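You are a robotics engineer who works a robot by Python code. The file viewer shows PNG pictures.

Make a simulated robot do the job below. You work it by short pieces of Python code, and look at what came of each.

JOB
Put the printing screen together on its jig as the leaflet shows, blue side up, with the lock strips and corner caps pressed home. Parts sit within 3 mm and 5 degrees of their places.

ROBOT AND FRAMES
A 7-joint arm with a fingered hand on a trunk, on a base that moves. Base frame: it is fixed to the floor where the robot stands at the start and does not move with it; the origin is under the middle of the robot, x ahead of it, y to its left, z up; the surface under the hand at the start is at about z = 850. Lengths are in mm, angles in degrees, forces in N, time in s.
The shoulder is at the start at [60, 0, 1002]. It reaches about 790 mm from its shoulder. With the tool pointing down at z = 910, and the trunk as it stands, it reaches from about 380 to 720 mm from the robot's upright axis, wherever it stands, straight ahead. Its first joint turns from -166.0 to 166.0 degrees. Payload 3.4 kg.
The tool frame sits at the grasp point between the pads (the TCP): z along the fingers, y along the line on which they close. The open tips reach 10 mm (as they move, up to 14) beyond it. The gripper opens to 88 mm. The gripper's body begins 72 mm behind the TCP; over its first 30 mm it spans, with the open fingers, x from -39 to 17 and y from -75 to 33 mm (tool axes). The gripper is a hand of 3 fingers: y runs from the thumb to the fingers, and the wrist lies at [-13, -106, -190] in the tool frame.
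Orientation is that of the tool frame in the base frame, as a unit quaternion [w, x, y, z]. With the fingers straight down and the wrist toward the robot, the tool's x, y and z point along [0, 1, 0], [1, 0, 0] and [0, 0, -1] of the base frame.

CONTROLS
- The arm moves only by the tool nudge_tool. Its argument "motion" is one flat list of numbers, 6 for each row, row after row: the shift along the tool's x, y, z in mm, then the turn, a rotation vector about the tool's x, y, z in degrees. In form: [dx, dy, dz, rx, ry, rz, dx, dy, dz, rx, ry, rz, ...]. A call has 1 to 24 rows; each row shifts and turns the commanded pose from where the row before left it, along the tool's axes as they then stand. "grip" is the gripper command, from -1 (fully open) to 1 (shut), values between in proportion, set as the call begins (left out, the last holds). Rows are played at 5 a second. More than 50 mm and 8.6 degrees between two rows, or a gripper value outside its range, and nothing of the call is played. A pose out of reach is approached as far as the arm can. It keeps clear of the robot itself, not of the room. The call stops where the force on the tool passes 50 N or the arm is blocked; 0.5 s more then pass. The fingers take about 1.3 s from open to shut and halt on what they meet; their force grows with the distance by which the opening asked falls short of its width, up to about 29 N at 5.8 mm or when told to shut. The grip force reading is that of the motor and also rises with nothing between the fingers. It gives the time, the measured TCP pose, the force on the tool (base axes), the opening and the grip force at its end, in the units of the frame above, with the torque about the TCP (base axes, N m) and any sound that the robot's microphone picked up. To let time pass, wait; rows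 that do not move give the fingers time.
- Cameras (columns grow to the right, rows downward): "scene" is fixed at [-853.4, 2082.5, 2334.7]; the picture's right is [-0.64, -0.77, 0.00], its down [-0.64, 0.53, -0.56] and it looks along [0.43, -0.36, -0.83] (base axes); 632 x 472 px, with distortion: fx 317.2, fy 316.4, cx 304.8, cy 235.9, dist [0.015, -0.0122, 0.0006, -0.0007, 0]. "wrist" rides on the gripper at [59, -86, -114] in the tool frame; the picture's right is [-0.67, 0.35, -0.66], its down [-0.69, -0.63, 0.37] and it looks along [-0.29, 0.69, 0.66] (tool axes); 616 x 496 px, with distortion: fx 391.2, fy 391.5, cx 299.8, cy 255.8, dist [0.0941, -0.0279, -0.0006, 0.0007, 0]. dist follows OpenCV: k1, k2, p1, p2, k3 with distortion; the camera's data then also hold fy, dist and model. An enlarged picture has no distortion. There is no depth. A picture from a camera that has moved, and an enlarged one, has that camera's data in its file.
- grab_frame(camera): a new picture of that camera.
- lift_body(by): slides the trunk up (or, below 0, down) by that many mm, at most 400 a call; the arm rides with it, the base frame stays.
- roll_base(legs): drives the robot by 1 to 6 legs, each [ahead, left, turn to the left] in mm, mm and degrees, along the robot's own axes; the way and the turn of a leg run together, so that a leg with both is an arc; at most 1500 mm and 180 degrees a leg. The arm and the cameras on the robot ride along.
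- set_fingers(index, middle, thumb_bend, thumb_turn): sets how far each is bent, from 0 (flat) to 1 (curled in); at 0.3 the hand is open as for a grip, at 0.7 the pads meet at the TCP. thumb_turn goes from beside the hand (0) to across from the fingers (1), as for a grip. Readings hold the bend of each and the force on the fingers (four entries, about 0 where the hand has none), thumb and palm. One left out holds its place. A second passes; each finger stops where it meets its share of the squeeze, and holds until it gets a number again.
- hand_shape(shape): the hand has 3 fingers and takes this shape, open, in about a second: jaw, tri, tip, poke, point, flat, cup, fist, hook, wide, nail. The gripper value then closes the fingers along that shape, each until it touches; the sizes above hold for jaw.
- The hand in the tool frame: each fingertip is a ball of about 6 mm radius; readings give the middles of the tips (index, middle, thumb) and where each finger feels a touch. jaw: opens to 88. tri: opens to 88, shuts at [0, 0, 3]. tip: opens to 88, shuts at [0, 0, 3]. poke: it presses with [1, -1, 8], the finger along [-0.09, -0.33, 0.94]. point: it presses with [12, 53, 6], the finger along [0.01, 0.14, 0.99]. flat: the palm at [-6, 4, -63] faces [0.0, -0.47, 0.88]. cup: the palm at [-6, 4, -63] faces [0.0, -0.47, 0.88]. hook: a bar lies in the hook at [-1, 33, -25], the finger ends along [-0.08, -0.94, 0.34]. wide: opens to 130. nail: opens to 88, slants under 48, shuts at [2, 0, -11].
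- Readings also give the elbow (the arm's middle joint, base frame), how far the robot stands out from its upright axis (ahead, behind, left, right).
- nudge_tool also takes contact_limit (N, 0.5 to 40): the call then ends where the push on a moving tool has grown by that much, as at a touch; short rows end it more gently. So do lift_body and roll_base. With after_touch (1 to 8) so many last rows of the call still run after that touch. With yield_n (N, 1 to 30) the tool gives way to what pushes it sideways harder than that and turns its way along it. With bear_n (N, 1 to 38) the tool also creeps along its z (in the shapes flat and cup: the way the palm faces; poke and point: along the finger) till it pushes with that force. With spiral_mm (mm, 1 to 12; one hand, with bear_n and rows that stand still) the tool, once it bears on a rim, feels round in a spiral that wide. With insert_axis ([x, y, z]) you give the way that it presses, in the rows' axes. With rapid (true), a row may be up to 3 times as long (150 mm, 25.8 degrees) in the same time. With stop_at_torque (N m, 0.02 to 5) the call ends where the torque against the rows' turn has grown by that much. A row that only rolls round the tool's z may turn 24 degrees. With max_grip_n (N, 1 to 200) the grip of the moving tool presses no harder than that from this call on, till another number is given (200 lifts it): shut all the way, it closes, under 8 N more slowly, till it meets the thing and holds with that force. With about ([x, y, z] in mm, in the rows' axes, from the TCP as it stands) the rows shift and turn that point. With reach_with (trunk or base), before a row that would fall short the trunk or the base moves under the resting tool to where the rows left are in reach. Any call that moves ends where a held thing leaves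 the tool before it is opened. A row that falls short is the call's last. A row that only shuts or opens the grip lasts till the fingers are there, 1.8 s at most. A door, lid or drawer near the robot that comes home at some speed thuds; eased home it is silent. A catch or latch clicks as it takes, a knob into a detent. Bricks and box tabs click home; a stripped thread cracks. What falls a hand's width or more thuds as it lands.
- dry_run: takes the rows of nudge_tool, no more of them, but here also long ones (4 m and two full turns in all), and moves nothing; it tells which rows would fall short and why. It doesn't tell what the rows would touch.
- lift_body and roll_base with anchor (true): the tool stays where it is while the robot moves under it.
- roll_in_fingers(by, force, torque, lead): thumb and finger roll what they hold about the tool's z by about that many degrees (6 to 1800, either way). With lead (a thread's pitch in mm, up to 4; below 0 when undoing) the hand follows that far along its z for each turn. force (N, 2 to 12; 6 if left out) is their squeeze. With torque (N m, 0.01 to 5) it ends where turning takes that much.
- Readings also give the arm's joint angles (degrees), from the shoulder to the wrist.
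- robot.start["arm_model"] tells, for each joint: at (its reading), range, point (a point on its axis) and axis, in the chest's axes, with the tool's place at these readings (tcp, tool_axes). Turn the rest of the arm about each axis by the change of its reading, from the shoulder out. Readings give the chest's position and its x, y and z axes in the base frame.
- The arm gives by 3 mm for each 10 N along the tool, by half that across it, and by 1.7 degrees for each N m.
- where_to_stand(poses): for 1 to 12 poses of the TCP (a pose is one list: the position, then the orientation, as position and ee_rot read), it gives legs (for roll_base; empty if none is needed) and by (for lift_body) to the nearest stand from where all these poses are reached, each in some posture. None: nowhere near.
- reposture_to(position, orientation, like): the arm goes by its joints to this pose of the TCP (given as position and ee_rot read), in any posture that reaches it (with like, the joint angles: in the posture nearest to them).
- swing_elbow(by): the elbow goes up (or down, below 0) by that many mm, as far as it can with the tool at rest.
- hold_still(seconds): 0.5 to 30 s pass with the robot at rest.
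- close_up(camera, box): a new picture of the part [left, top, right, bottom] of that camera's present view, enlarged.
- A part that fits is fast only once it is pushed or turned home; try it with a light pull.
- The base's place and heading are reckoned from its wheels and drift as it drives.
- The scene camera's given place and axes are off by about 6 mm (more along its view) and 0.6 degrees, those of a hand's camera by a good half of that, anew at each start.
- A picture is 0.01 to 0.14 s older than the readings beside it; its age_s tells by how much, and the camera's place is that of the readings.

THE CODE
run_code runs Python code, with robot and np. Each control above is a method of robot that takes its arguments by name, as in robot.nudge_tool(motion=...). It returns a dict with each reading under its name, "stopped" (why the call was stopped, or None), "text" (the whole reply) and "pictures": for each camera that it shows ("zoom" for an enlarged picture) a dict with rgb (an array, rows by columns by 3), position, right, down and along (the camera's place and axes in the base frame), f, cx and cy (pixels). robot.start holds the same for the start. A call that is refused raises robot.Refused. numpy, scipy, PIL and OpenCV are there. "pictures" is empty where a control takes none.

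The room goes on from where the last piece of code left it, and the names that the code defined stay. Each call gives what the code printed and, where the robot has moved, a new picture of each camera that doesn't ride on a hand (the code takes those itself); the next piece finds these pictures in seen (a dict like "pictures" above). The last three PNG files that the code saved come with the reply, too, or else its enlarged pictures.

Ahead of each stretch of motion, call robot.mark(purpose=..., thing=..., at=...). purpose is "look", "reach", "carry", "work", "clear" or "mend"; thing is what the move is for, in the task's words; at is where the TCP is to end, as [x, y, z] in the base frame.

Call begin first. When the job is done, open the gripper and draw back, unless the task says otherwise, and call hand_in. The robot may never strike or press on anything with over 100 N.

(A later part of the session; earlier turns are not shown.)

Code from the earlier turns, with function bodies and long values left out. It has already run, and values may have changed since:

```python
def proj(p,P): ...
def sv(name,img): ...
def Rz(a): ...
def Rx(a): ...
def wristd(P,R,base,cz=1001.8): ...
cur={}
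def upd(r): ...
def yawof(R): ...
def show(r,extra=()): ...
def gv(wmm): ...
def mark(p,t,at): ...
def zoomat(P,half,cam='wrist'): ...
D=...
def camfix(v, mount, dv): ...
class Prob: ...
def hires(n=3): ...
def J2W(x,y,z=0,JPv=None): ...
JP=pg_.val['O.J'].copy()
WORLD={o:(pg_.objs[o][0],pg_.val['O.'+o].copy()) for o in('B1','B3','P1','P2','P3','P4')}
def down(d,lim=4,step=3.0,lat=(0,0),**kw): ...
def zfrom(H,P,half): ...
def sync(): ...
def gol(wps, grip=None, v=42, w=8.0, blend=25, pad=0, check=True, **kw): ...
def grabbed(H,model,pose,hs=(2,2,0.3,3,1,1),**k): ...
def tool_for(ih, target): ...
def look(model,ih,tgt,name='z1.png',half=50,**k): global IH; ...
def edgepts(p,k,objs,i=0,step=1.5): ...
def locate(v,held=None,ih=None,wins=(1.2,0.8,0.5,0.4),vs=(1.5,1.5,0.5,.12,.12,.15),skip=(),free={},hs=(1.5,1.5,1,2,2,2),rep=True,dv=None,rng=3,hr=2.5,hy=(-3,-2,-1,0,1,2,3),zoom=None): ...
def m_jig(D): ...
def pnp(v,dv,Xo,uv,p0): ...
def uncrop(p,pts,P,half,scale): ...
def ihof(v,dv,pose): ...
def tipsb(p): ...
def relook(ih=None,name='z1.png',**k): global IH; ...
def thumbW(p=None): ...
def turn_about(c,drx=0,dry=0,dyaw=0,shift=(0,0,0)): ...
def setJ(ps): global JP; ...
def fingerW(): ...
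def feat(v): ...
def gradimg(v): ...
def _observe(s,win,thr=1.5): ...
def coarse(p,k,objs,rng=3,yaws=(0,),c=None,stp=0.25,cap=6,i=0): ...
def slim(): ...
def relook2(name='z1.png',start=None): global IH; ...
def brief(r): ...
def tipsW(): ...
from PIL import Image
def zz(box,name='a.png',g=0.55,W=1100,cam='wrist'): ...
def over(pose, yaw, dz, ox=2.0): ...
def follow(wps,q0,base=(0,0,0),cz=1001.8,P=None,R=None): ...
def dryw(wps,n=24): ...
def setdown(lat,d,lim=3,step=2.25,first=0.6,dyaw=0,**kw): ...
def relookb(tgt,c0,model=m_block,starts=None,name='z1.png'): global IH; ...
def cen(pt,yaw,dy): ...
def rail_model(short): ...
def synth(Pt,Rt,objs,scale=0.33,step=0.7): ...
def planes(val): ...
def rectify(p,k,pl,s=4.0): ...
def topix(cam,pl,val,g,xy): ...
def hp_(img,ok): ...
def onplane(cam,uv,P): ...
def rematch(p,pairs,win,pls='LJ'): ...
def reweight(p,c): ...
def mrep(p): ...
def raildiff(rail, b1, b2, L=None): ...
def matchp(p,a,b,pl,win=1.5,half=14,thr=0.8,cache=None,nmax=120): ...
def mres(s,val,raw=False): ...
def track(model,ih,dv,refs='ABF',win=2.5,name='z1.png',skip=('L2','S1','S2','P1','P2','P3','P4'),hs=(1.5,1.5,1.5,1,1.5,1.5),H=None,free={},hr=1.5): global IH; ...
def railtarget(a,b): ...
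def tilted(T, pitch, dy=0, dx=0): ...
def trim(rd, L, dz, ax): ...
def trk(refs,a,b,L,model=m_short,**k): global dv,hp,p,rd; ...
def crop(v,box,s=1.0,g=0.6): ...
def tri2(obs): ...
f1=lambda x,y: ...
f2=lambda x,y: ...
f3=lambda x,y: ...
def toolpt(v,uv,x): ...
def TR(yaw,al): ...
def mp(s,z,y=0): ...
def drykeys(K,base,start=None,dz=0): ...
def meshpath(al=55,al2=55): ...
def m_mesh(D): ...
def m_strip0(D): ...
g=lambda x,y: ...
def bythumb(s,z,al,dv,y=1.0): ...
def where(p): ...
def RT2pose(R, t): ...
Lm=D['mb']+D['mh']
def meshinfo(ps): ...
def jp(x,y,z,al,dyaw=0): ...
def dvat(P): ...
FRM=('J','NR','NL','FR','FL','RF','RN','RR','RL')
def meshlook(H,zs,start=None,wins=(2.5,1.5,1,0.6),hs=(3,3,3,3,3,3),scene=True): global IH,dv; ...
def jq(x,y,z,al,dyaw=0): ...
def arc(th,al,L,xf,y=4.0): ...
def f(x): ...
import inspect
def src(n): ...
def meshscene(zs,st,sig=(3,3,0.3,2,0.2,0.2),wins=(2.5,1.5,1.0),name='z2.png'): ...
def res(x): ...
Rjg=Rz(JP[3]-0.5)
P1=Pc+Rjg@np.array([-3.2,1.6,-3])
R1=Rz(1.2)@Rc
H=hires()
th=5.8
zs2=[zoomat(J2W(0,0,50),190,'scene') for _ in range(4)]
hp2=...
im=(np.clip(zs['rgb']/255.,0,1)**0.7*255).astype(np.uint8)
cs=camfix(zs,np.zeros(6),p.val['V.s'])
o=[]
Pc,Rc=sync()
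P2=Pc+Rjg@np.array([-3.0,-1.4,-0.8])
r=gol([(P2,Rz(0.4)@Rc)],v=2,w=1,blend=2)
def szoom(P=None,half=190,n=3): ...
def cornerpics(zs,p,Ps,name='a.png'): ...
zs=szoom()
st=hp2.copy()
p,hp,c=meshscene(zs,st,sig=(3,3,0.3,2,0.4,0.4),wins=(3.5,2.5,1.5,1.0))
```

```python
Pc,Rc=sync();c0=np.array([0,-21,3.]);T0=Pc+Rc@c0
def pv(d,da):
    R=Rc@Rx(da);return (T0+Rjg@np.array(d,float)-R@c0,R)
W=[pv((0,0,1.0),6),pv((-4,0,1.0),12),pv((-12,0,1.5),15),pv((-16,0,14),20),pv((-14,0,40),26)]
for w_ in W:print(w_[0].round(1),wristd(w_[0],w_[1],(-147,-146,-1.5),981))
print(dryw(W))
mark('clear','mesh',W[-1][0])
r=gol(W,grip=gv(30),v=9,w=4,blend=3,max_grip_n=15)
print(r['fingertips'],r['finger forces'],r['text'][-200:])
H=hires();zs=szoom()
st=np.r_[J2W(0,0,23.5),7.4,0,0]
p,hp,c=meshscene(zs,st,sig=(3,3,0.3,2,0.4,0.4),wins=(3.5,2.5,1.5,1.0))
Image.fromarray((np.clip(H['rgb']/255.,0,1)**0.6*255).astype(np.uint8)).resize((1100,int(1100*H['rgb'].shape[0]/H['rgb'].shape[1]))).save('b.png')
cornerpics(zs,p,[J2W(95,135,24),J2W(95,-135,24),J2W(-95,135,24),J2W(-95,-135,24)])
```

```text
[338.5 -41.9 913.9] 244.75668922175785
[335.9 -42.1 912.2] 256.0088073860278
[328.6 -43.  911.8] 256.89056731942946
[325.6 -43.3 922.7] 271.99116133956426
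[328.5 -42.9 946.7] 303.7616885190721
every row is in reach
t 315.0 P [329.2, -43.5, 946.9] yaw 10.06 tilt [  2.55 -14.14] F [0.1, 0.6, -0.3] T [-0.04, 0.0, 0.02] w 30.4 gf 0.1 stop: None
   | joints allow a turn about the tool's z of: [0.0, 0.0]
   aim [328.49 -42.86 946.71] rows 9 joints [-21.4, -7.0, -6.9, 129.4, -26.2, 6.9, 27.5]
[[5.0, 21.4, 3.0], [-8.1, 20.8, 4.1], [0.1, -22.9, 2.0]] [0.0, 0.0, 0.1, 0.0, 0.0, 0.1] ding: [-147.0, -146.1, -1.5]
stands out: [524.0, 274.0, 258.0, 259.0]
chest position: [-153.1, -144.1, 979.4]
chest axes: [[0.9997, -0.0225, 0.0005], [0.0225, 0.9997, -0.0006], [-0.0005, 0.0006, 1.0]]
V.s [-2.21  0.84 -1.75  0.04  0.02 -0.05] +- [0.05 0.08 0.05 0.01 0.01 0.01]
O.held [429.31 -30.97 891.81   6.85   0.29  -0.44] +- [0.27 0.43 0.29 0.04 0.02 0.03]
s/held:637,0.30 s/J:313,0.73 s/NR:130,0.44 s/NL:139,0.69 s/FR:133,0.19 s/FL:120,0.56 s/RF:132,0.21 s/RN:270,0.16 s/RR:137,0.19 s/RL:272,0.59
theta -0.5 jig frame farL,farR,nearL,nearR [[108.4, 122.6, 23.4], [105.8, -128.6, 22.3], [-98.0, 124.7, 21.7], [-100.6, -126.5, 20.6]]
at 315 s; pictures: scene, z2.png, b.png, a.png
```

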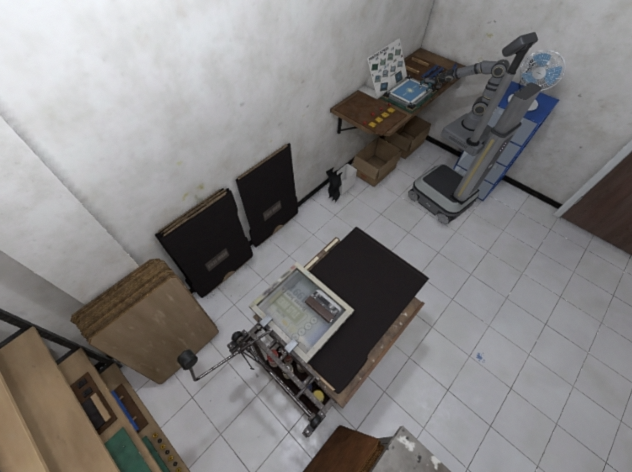

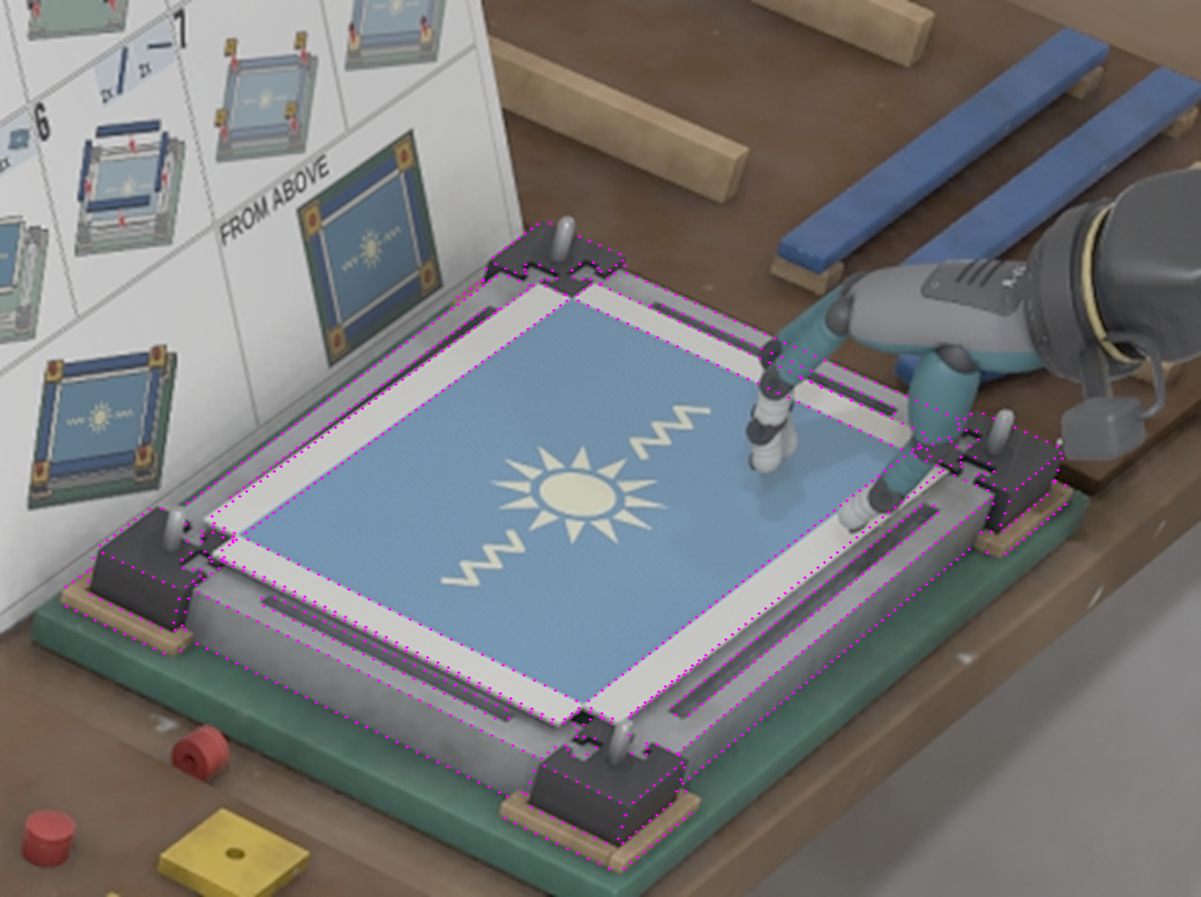

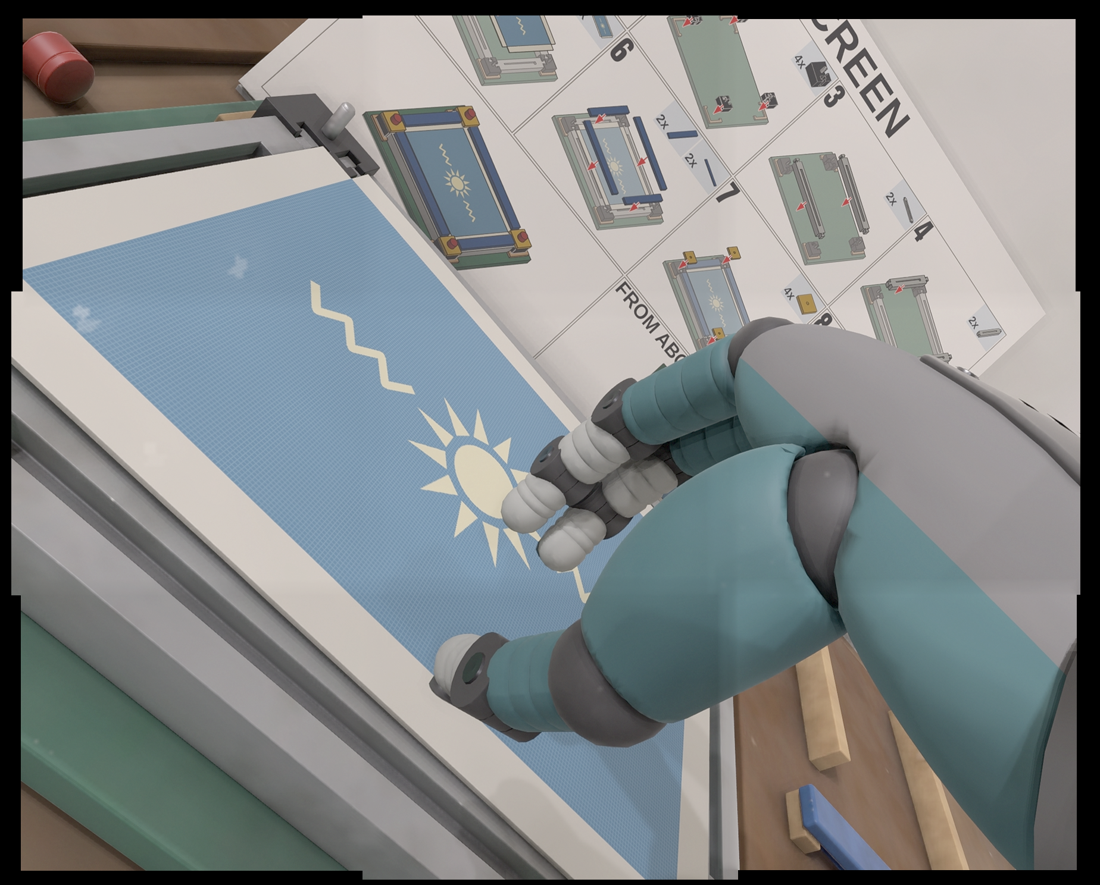

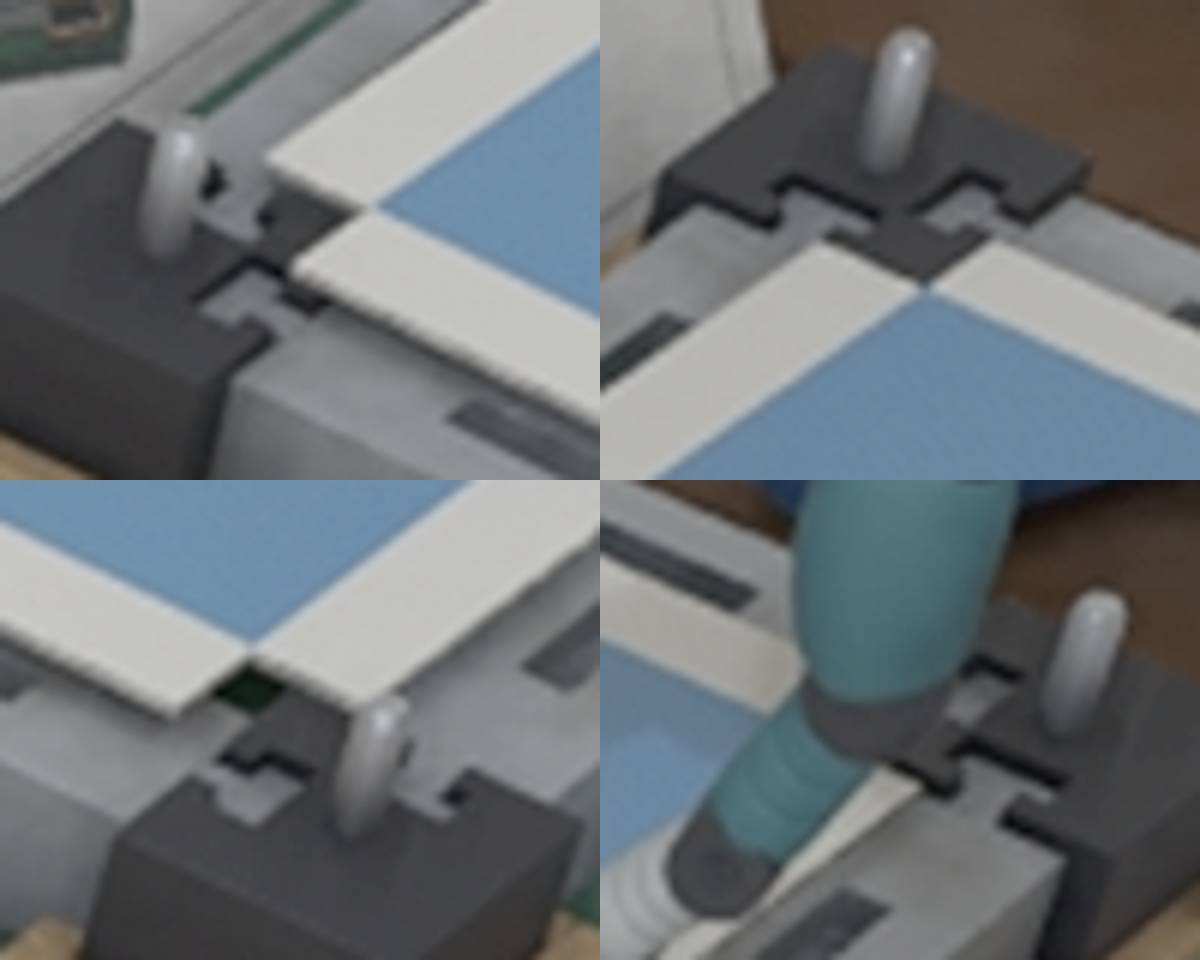

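```python
st=hp.copy();st[2]+=1.0;st[:2]+=np.array([-0.5,0.5])
p,hp,c=meshlook(H,zs,start=st,wins=(2.5,1.5,1,0.6),hs=(3,3,2,2,1,1),scene=False)
p,hp,c=meshlook(H,zs,start=hp,wins=(1.0,0.6),hs=(3,3,2,2,1,1),scene=True)
```

```text
V.v [-2.07  4.27 -0.4   0.18 -0.11  0.46] +- [0.07 0.25 0.11 0.05 0.05 0.05]
O.held [426.87 -31.46 893.47   6.77   1.06  -0.18] +- [0.18 0.22 0.12 0.1  0.1  0.09]
v/held:319,0.12 v/J:18,0.40 v/FL:118,0.12 v/RF:43,0.10 v/RN:146,0.07 v/RR:90,0.03 v/RL:113,0.10
theta -0.3 jig frame farL,farR,nearL,nearR [[106.1, 122.3, 26.5], [103.2, -128.9, 21.9], [-100.3, 124.7, 25.4], [-103.2, -126.5, 20.9]]
TCP jig [-99.1   3.2  78.5] tips in mesh [[-79.2, 11.5, 55.7], [-78.7, -1.6, 54.7], [-122.0, 3.6, 46.1]]
V.v [-2.05  4.25 -0.4   0.18 -0.11  0.47] +- [0.06 0.23 0.1  0.04 0.04 0.04]
O.held [427.06 -31.41 893.42   6.73   0.98  -0.25] +- [0.11 0.15 0.08 0.05 0.05 0.04]
V.s [-3.96  3.84  0.3   0.06  0.03 -0.07] +- [0.12 0.21 0.14 0.01 0.01 0.01]
v/held:320,0.12 v/J:18,0.42 v/FL:118,0.11 v/RF:41,0.08 v/RN:146,0.06 v/RR:90,0.04 v/RL:113,0.12 s/held:441,0.44 s/J:315,0.73 s/NR:129,0.31 s/NL:138,0.69 s/FR:133,0.20 s/FL:120,0.55 s/RF:135,0.23 s/RN:267,0.15 s/RR:137,0.23 s/RL:273,0.47
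theta -0.4 jig frame farL,farR,nearL,nearR [[106.4, 122.2, 26.3], [103.3, -128.9, 22.2], [-100.0, 124.8, 25.0], [-103.1, -126.4, 20.9]]
TCP jig [-99.1   3.1  78.5] tips in mesh [[-79.3, 11.3, 55.8], [-78.8, -1.8, 54.8], [-122.1, 3.4, 46.2]]
at 315 s; pictures: z1.png, z2.png
```

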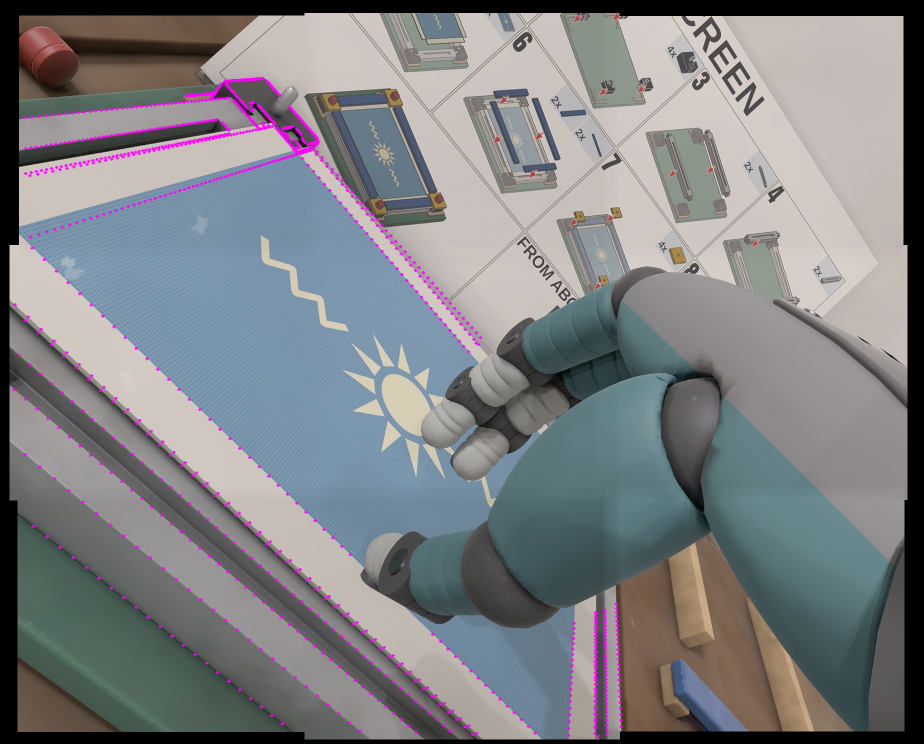

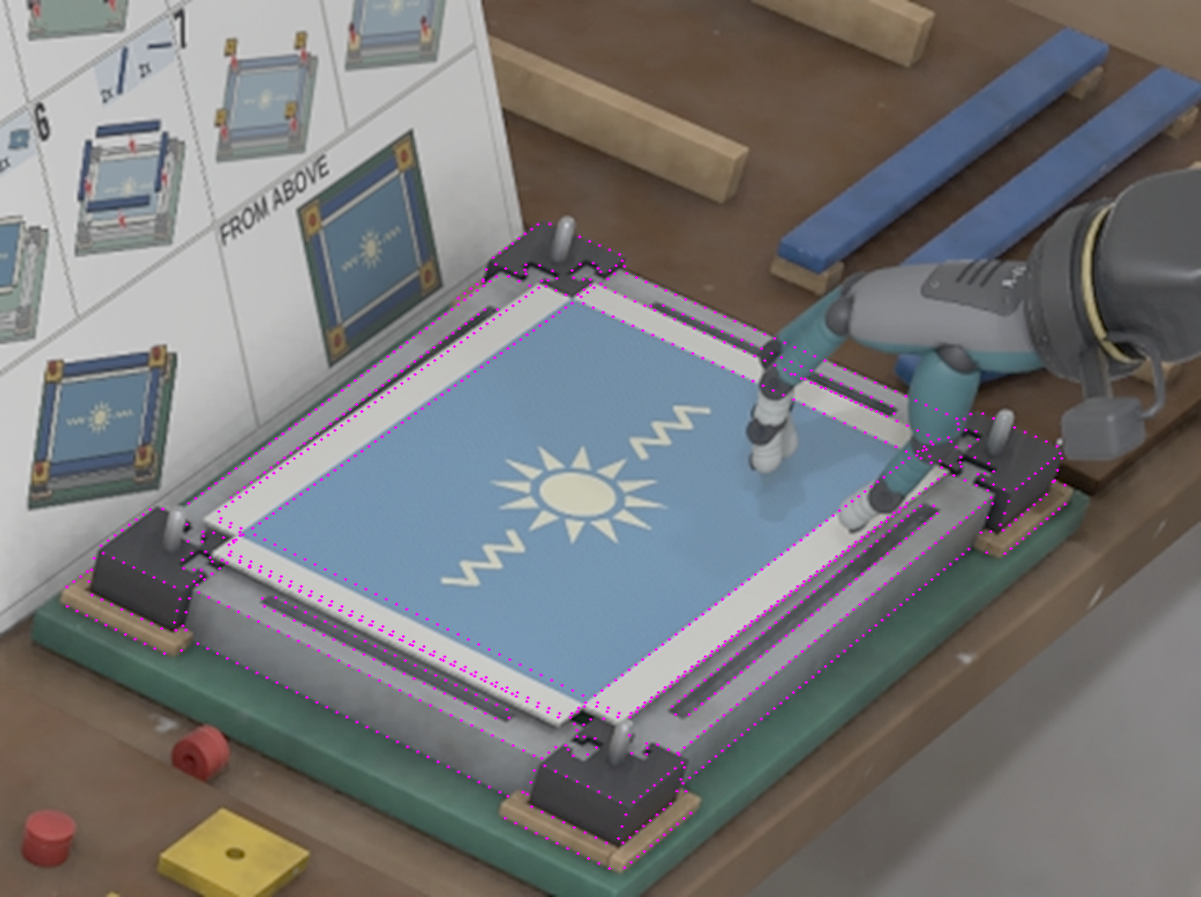

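```python
def mstart(x,y,yaw,zFL,zNL,zR):
    # plane through bottom points
    A=np.array([[86,143,1],[-103,125,1],[0,-140,1.]]);k=np.linalg.solve(A,[zFL,zNL,zR])
    rv=Rz(JP[3])@np.array([np.degrees(k[1]),-np.degrees(k[0]),0])
    return np.r_[J2W(x,y,k[2]+D['mt']),JP[3]+yaw,rv[0],rv[1]]
for y in (-0.5,0.8):
    st=mstart(2.5,y,-0.6,24.4,23,21.7)
    p,hp,c=meshlook(H,zs,start=st,wins=(1.5,1.0,0.6),hs=(3,3,0.3,2,0.3,0.3),scene=False)
sv('z1.png',p.draw('v',scale=0.7))
```

```text
V.v [-2.04  4.37 -0.49  0.15 -0.13  0.45] +- [0.07 0.25 0.11 0.05 0.04 0.05]
O.held [426.97 -30.21 893.36   6.41   0.65  -0.34] +- [0.2  0.23 0.14 0.11 0.11 0.09]
v/held:318,0.12 v/J:18,0.36 v/FL:118,0.13 v/RF:40,0.07 v/RN:146,0.06 v/RR:91,0.03 v/RL:113,0.11
theta -0.4 jig frame farL,farR,nearL,nearR [[107.2, 122.8, 25.6], [102.6, -128.3, 23.0], [-99.2, 126.6, 24.2], [-103.7, -124.6, 21.5]]
TCP jig [-99.1   3.3  78.4] tips in mesh [[-79.4, 9.4, 56.0], [-78.7, -3.7, 54.9], [-122.1, 1.4, 46.4]]
V.v [-2.05  4.27 -0.42  0.17 -0.11  0.46] +- [0.07 0.25 0.11 0.05 0.05 0.05]
O.held [427.15 -27.49 893.06   6.16   0.46  -0.52] +- [0.28 0.26 0.24 0.08 0.1  0.1 ]
v/held:370,0.09 v/J:18,0.38 v/FL:118,0.12 v/RF:38,0.09 v/RN:146,0.07 v/RR:91,0.03 v/RL:113,0.11
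theta -0.6 jig frame farL,farR,nearL,nearR [[108.2, 125.0, 25.2], [102.6, -126.1, 23.4], [-98.1, 129.7, 23.1], [-103.7, -121.5, 21.4]]
TCP jig [-99.1   3.2  78.5] tips in mesh [[-79.7, 6.1, 56.6], [-79.1, -7.0, 55.5], [-122.5, -2.1, 47.1]]
at 315 s; pictures: z1.png
```

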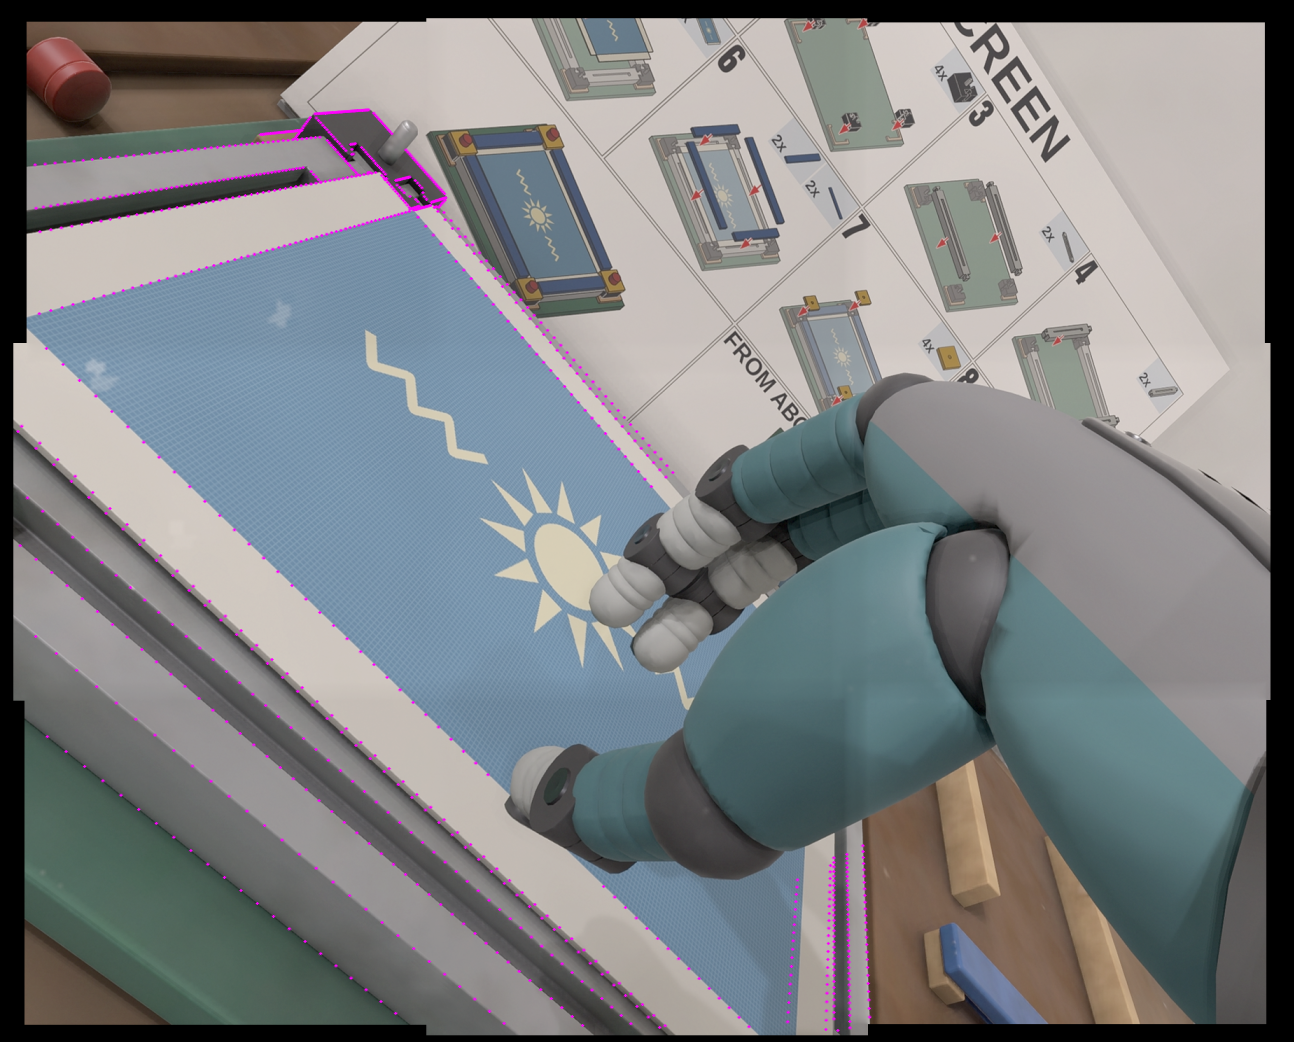

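```python
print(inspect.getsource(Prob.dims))
def meshfit(H,zs,st,free=dict(ma=1.5,mb=1.5,mh=1.0),hs=(3,3,0.5,2,0.3,0.3),wins=(2.5,1.5,1.0,0.6),d0=None):
    d0=dvat(H['tP']) if d0 is None else d0
    p=Prob();p.view('v',H,(1.2,1.2,0.7,.12,.12,.15));p.val['V.v']=d0.copy();p.pri['V.v']=d0.copy()
    p.obj('held',m_mesh,st,sig=hs)
    for k in FRM:p.obj(k,*WORLD[k],sig=0)
    if free:p.dims(**free)
    if zs is not None:
        u=Prob();u.view('s',zs,(5,5,5,.01,.01,.01))
        for k in FRM:u.obj(k,*WORLD[k],sig=0)
        u.obj('held',m_mesh,st,sig=0);u.objs['held']=(lambda D_:(np.zeros((0,4,3)),)+m_mesh(D_)[1:],None,None)
        u.solve((5,3,2,1));p.view('s',zs,(0.3,0.3,0.3,.01,.01,.01));p.val['V.s']=u.val['V.s'].copy();p.pri['V.s']=u.val['V.s'].copy()
    p.solve(wins);p.report(('V.','O.held','D.'));c=meshinfo(p.val['O.held'])
    sv('z1.png',p.draw('v',scale=0.7))
    if zs is not None:sv('z2.png',p.draw('s',scale=1.9,step=5))
    return p,p.val['O.held'].copy(),c
p,hp,c=meshfit(H,zs,mstart(2.3,0.5,-1.0,24.4,23,21.7))
```

```text
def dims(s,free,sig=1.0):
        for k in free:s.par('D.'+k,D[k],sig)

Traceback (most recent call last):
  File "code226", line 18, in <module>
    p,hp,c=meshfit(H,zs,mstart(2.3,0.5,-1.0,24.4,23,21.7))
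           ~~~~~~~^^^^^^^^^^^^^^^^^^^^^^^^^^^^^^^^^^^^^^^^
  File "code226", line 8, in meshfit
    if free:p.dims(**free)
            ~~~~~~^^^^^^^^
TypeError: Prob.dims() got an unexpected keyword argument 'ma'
at 315 s; pictures: none, as the robot has not moved
```

```python
def meshfit(H,zs,st,free=('ma','mb','mh'),hs=(3,3,0.5,2,0.3,0.3),wins=(2.5,1.5,1.0,0.6),d0=None):
    d0=dvat(H['tP']) if d0 is None else d0
    p=Prob();p.view('v',H,(1.2,1.2,0.7,.12,.12,.15));p.val['V.v']=d0.copy();p.pri['V.v']=d0.copy()
    p.obj('held',m_mesh,st,sig=hs)
    for k in FRM:p.obj(k,*WORLD[k],sig=0)
    if free:p.dims(free,1.5)
    if zs is not None:
        u=Prob();u.view('s',zs,(5,5,5,.01,.01,.01))
        for k in FRM:u.obj(k,*WORLD[k],sig=0)
        u.obj('held',m_mesh,st,sig=0);u.objs['held']=(lambda D_:(np.zeros((0,4,3)),)+m_mesh(D_)[1:],None,None)
        u.solve((5,3,2,1));p.view('s',zs,(0.3,0.3,0.3,.01,.01,.01));p.val['V.s']=u.val['V.s'].copy();p.pri['V.s']=u.val['V.s'].copy()
    p.solve(wins);p.report(('V.','O.held','D.'));c=meshinfo(p.val['O.held'])
    sv('z1.png',p.draw('v',scale=0.7))
    if zs is not None:sv('z2.png',p.draw('s',scale=1.9,step=5))
    return p,p.val['O.held'].copy(),c
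p,hp,c=meshfit(H,zs,mstart(2.3,0.5,-1.0,24.4,23,21.7))
```

```text
V.v [-1.96  4.08 -0.54  0.18 -0.15  0.53] +- [0.06 0.23 0.1  0.04 0.04 0.04]
O.held [427.89 -29.14 893.17   6.52   0.61  -0.08] +- [0.15 0.21 0.14 0.04 0.05 0.04]
D.ma [126.86] +- [0.2]
D.mb [86.85] +- [0.07]
D.mh [17.53] +- [0.06]
V.s [-2.26  0.79 -1.75  0.03  0.01 -0.04] +- [0.12 0.21 0.14 0.01 0.01 0.01]
v/held:377,0.08 v/J:18,0.45 v/FL:118,0.11 v/RF:38,0.06 v/RN:146,0.05 v/RR:90,0.03 v/RL:113,0.15 s/held:676,0.12 s/J:313,0.72 s/NR:130,0.41 s/NL:138,0.76 s/FR:133,0.21 s/FL:118,0.65 s/RF:132,0.21 s/RN:267,0.17 s/RR:136,0.20 s/RL:271,0.60
theta -0.1 jig frame farL,farR,nearL,nearR [[108.0, 124.0, 24.9], [103.9, -127.2, 22.3], [-98.4, 127.3, 24.4], [-102.5, -123.8, 21.8]]
at 315 s; pictures: z1.png, z2.png
```

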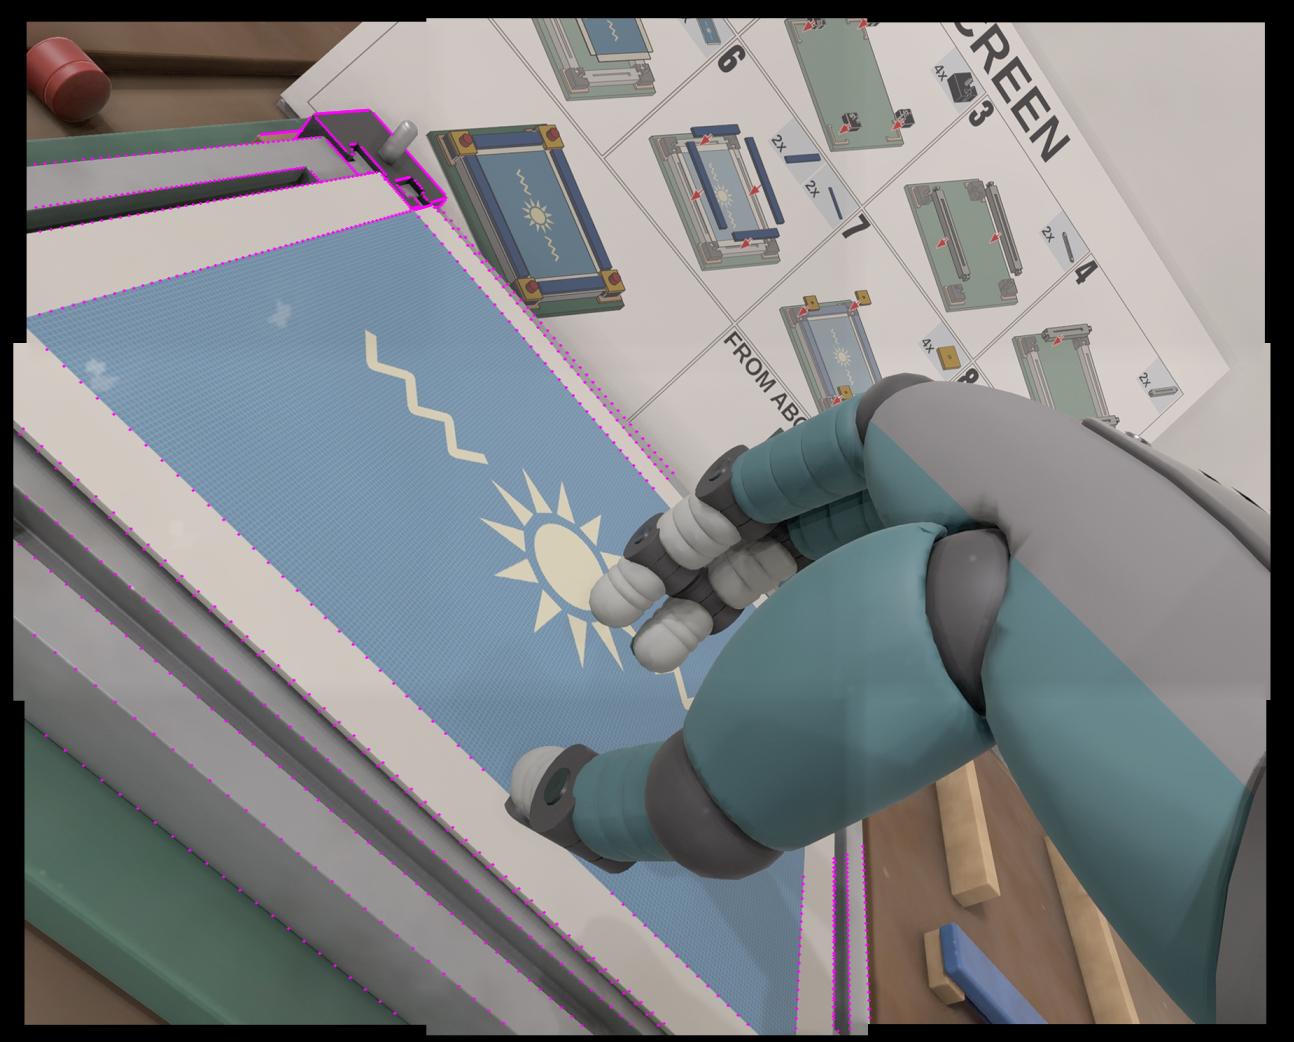

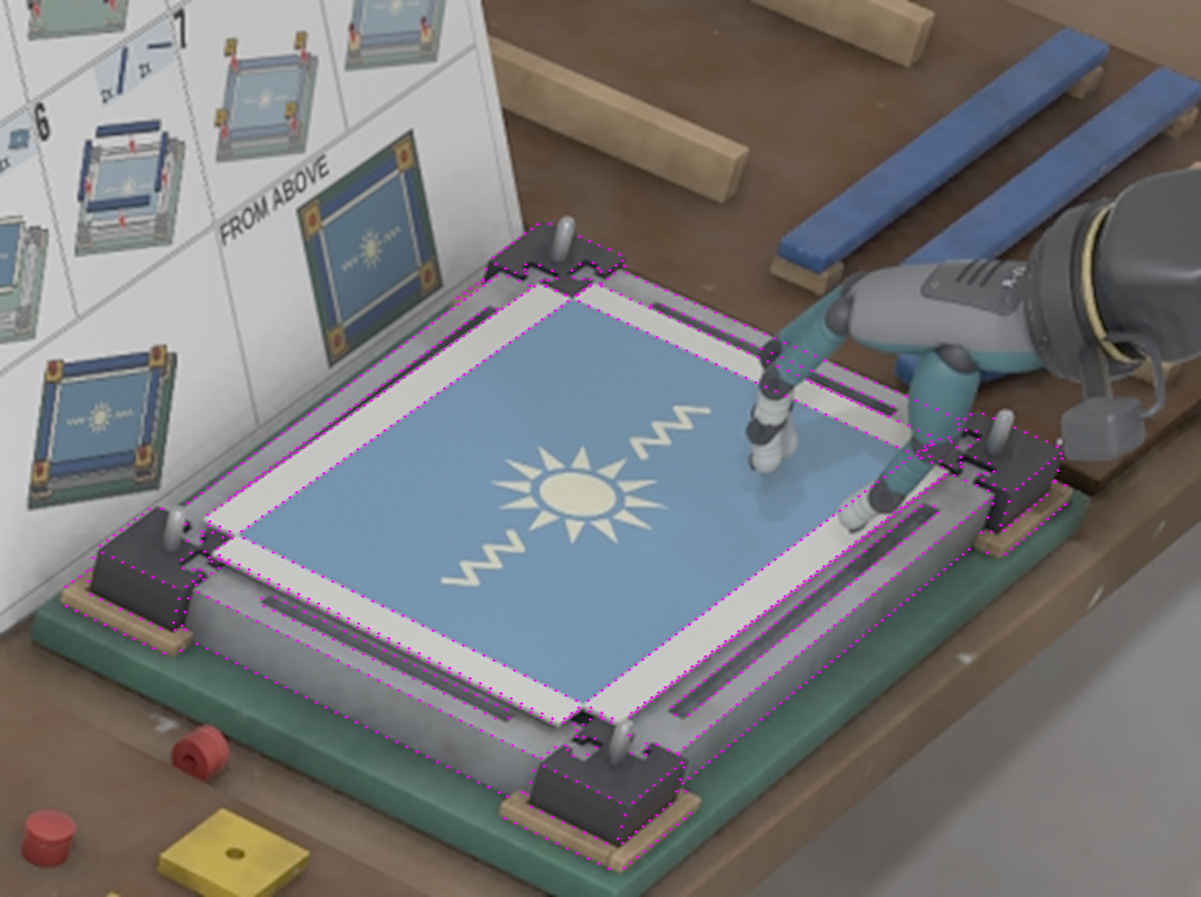

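```python
D['ma']=126.9;D['mb']=86.9;D['mh']=17.5;Lm=D['mb']+D['mh']
WORLD['M']=(m_mesh,hp.copy())
dv=p.val['V.v'].copy()
Rt=TR(JP[3]-0.5,95);cft=np.array([-2,49.5,2.5])
def ftp(x,y,z): return J2W(x,y,z+6)-dv[:3]-Rt@cft
Ph=ftp(-8,90,26+4)
Pm=0.45*cur['P']+0.55*Ph;Pm[2]=Ph[2]+26
mark('reach','mesh',Ph)
r=gol([(Pm,TR(8,89)),(Ph,Rt)],grip=-1,v=25,w=5,blend=25)
print(r['fingertips'])
r=down(8,lim=2,step=2);print(r['finger forces'],r['touch'] if 'touch' in r else None)
H=hires()
Image.fromarray((np.clip(H['rgb']/255.,0,1)**0.6*255).astype(np.uint8)).resize((1100,int(1100*H['rgb'].shape[0]/H['rgb'].shape[1]))).save('b.png')
```

```text
t 316.9 P [358.5, 49.8, 911.6] yaw 6.98 tilt [-0.64  5.16] F [-0.5, -0.6, 0.0] T [-0.02, 0.0, 0.0] w 81.4 gf 0.0 stop: None
   | joints allow a turn about the tool's z of: [100.0, -120.0]
   aim [358.57  50.64 911.37] rows 6 joints [-36.4, 17.6, -11.6, 99.3, -10.7, 33.5, 25.2]
[[5.1, 49.6, 1.6], [-8.9, 49.5, 4.0], [0.1, -49.9, 1.8]]
t 318.2 P [359.3, 50.3, 909.5] yaw 6.98 tilt [-0.64  5.16] F [0.2, 0.3, 0.2] T [0.01, 0.03, -0.02] w 80.6 gf 0.1 stop: stopped in row 4: the force on the tool changed by as much as was asked; the commanded pose now lies on the row's line, as far along as the tool got
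   | joints allow a turn about the tool's z of: [100.0, -120.0]
   | stopped in row 4: the force on the tool changed by as much as was asked; the commanded pose now lies on the row's line, as far along as the tool got
[0.0, 0.0, 0.1, 0.0, 0.1, 0.1] None
at 320 s; pictures: scene, b.png
```

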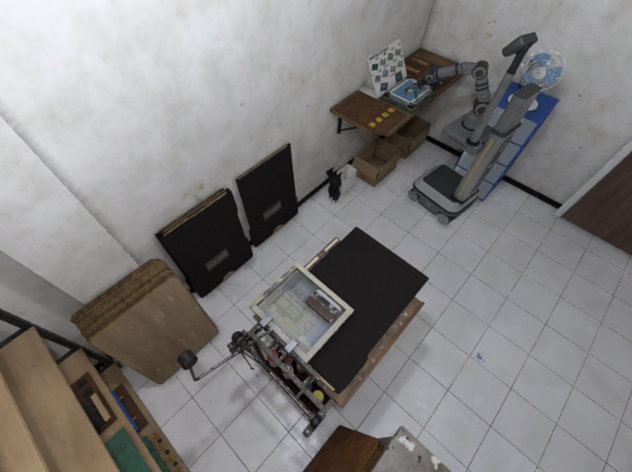

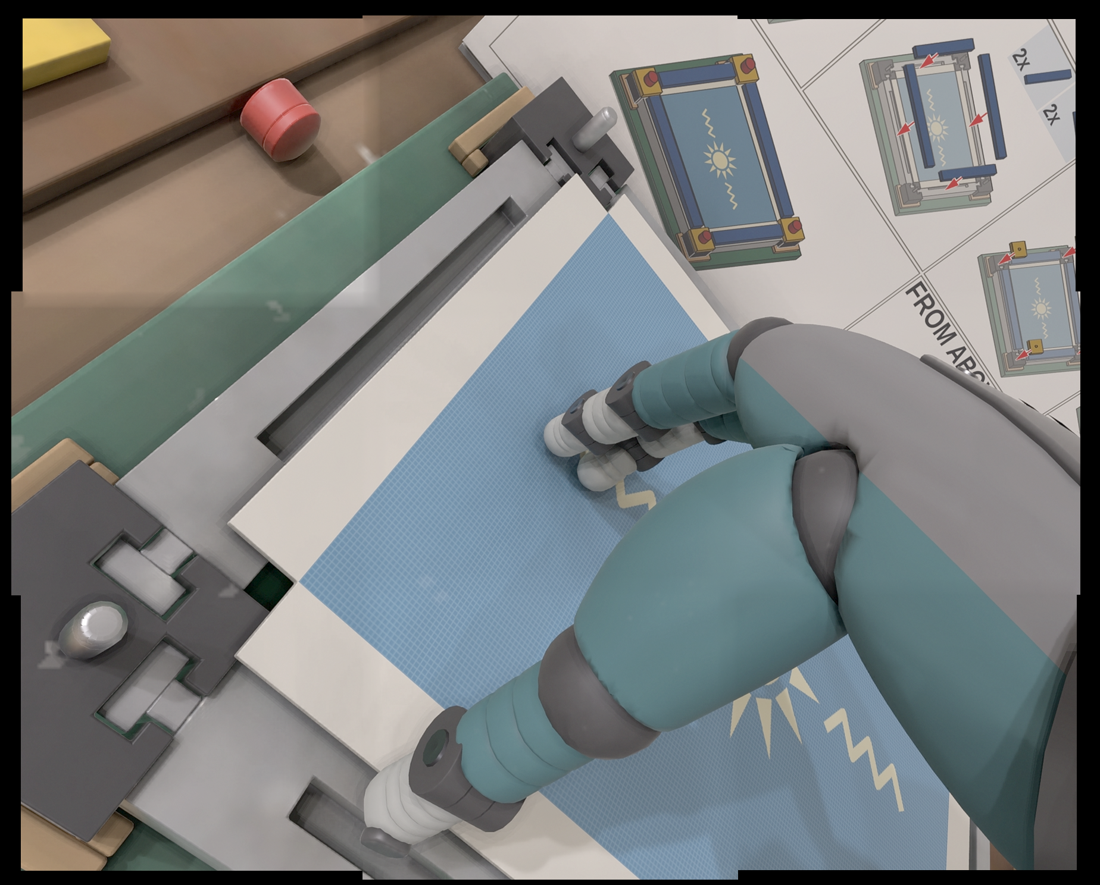

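```python
HC1=H
p,hp,c=meshfit(H,None,WORLD['M'][1],free=())
dvC1=p.val['V.v'].copy()
lat=Rjg@np.array([-6.5,0,0]);v=cur['R'].T@lat/4
mark('work','mesh',cur['P']+lat)
m=[0.0]*6*3+[float(x) for x in list(v)+[0,0,0]]*4+[0.0]*6*2
r=upd(robot.nudge_tool(motion=m,bear_n=3));show(r);print(r['finger forces'],r['fingertips'])
H=hires();zs=szoom()
p,hp,c=meshfit(H,zs,mstart(0.3,0,-0.2,22,22,21.7),free=(),hs=(3,3,1.5,2,0.6,0.6))
```

```text
V.v [-2.44  5.72  0.01  0.1  -0.13  0.35] +- [0.06 0.05 0.16 0.04 0.05 0.02]
O.held [427.91 -28.57 893.37   6.26   0.55   0.11] +- [0.22 0.05 0.21 0.04 0.07 0.13]
v/held:324,0.06 v/J:77,0.18 v/NL:104,0.10 v/FL:124,0.18 v/RF:34,0.12 v/RN:33,0.15 v/RR:7,0.01 v/RL:219,0.13
theta 0.1 jig frame farL,farR,nearL,nearR [[109.8, 125.4, 24.7], [104.6, -128.4, 22.2], [-98.9, 129.6, 24.9], [-104.2, -124.1, 22.4]]
t 322.4 P [351.1, 49.7, 908.5] yaw 7.06 tilt [-0.53  4.59] F [0.0, 0.2, 2.5] T [-0.01, -0.13, 0.0] w 81.1 gf 0.1 stop: None
   | mean force: [1.02, -0.03, 3.04]
   | touch: [-, [-7.2, 51.7, 9.8], -]
   | joints allow a turn about the tool's z of: [100.0, -130.0]
[0.0, 2.7, 0.0, 0.0, 0.0, 0.0] [[5.1, 49.6, 1.6], [-8.9, 50.6, 3.0], [0.1, -49.9, 1.8]]
V.v [-0.08  5.26  0.46  0.13 -0.05  0.29] +- [0.06 0.04 0.14 0.03 0.05 0.02]
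O.held [427.63 -28.79 892.84   6.51   0.32  -0.11] +- [0.07 0.05 0.07 0.03 0.02 0.03]
V.s [-2.69  1.53 -1.16  0.04  0.01 -0.04] +- [0.12 0.2  0.14 0.01 0.01 0.01]
v/held:324,0.09 v/J:94,0.11 v/NL:113,0.10 v/FL:110,0.30 v/RF:37,0.15 v/RN:34,0.27 v/RR:6,0.01 v/RL:219,0.17 s/held:685,0.28 s/J:314,0.70 s/NR:148,0.36 s/NL:135,0.71 s/FR:133,0.26 s/FL:117,0.70 s/RF:132,0.17 s/RN:265,0.15 s/RR:113,0.47 s/RL:270,0.62
theta -0.1 jig frame farL,farR,nearL,nearR [[109.0, 125.6, 24.0], [104.9, -128.1, 22.6], [-99.8, 129.0, 23.4], [-103.9, -124.8, 22.1]]
at 325 s; pictures: scene, z1.png, z2.png
```

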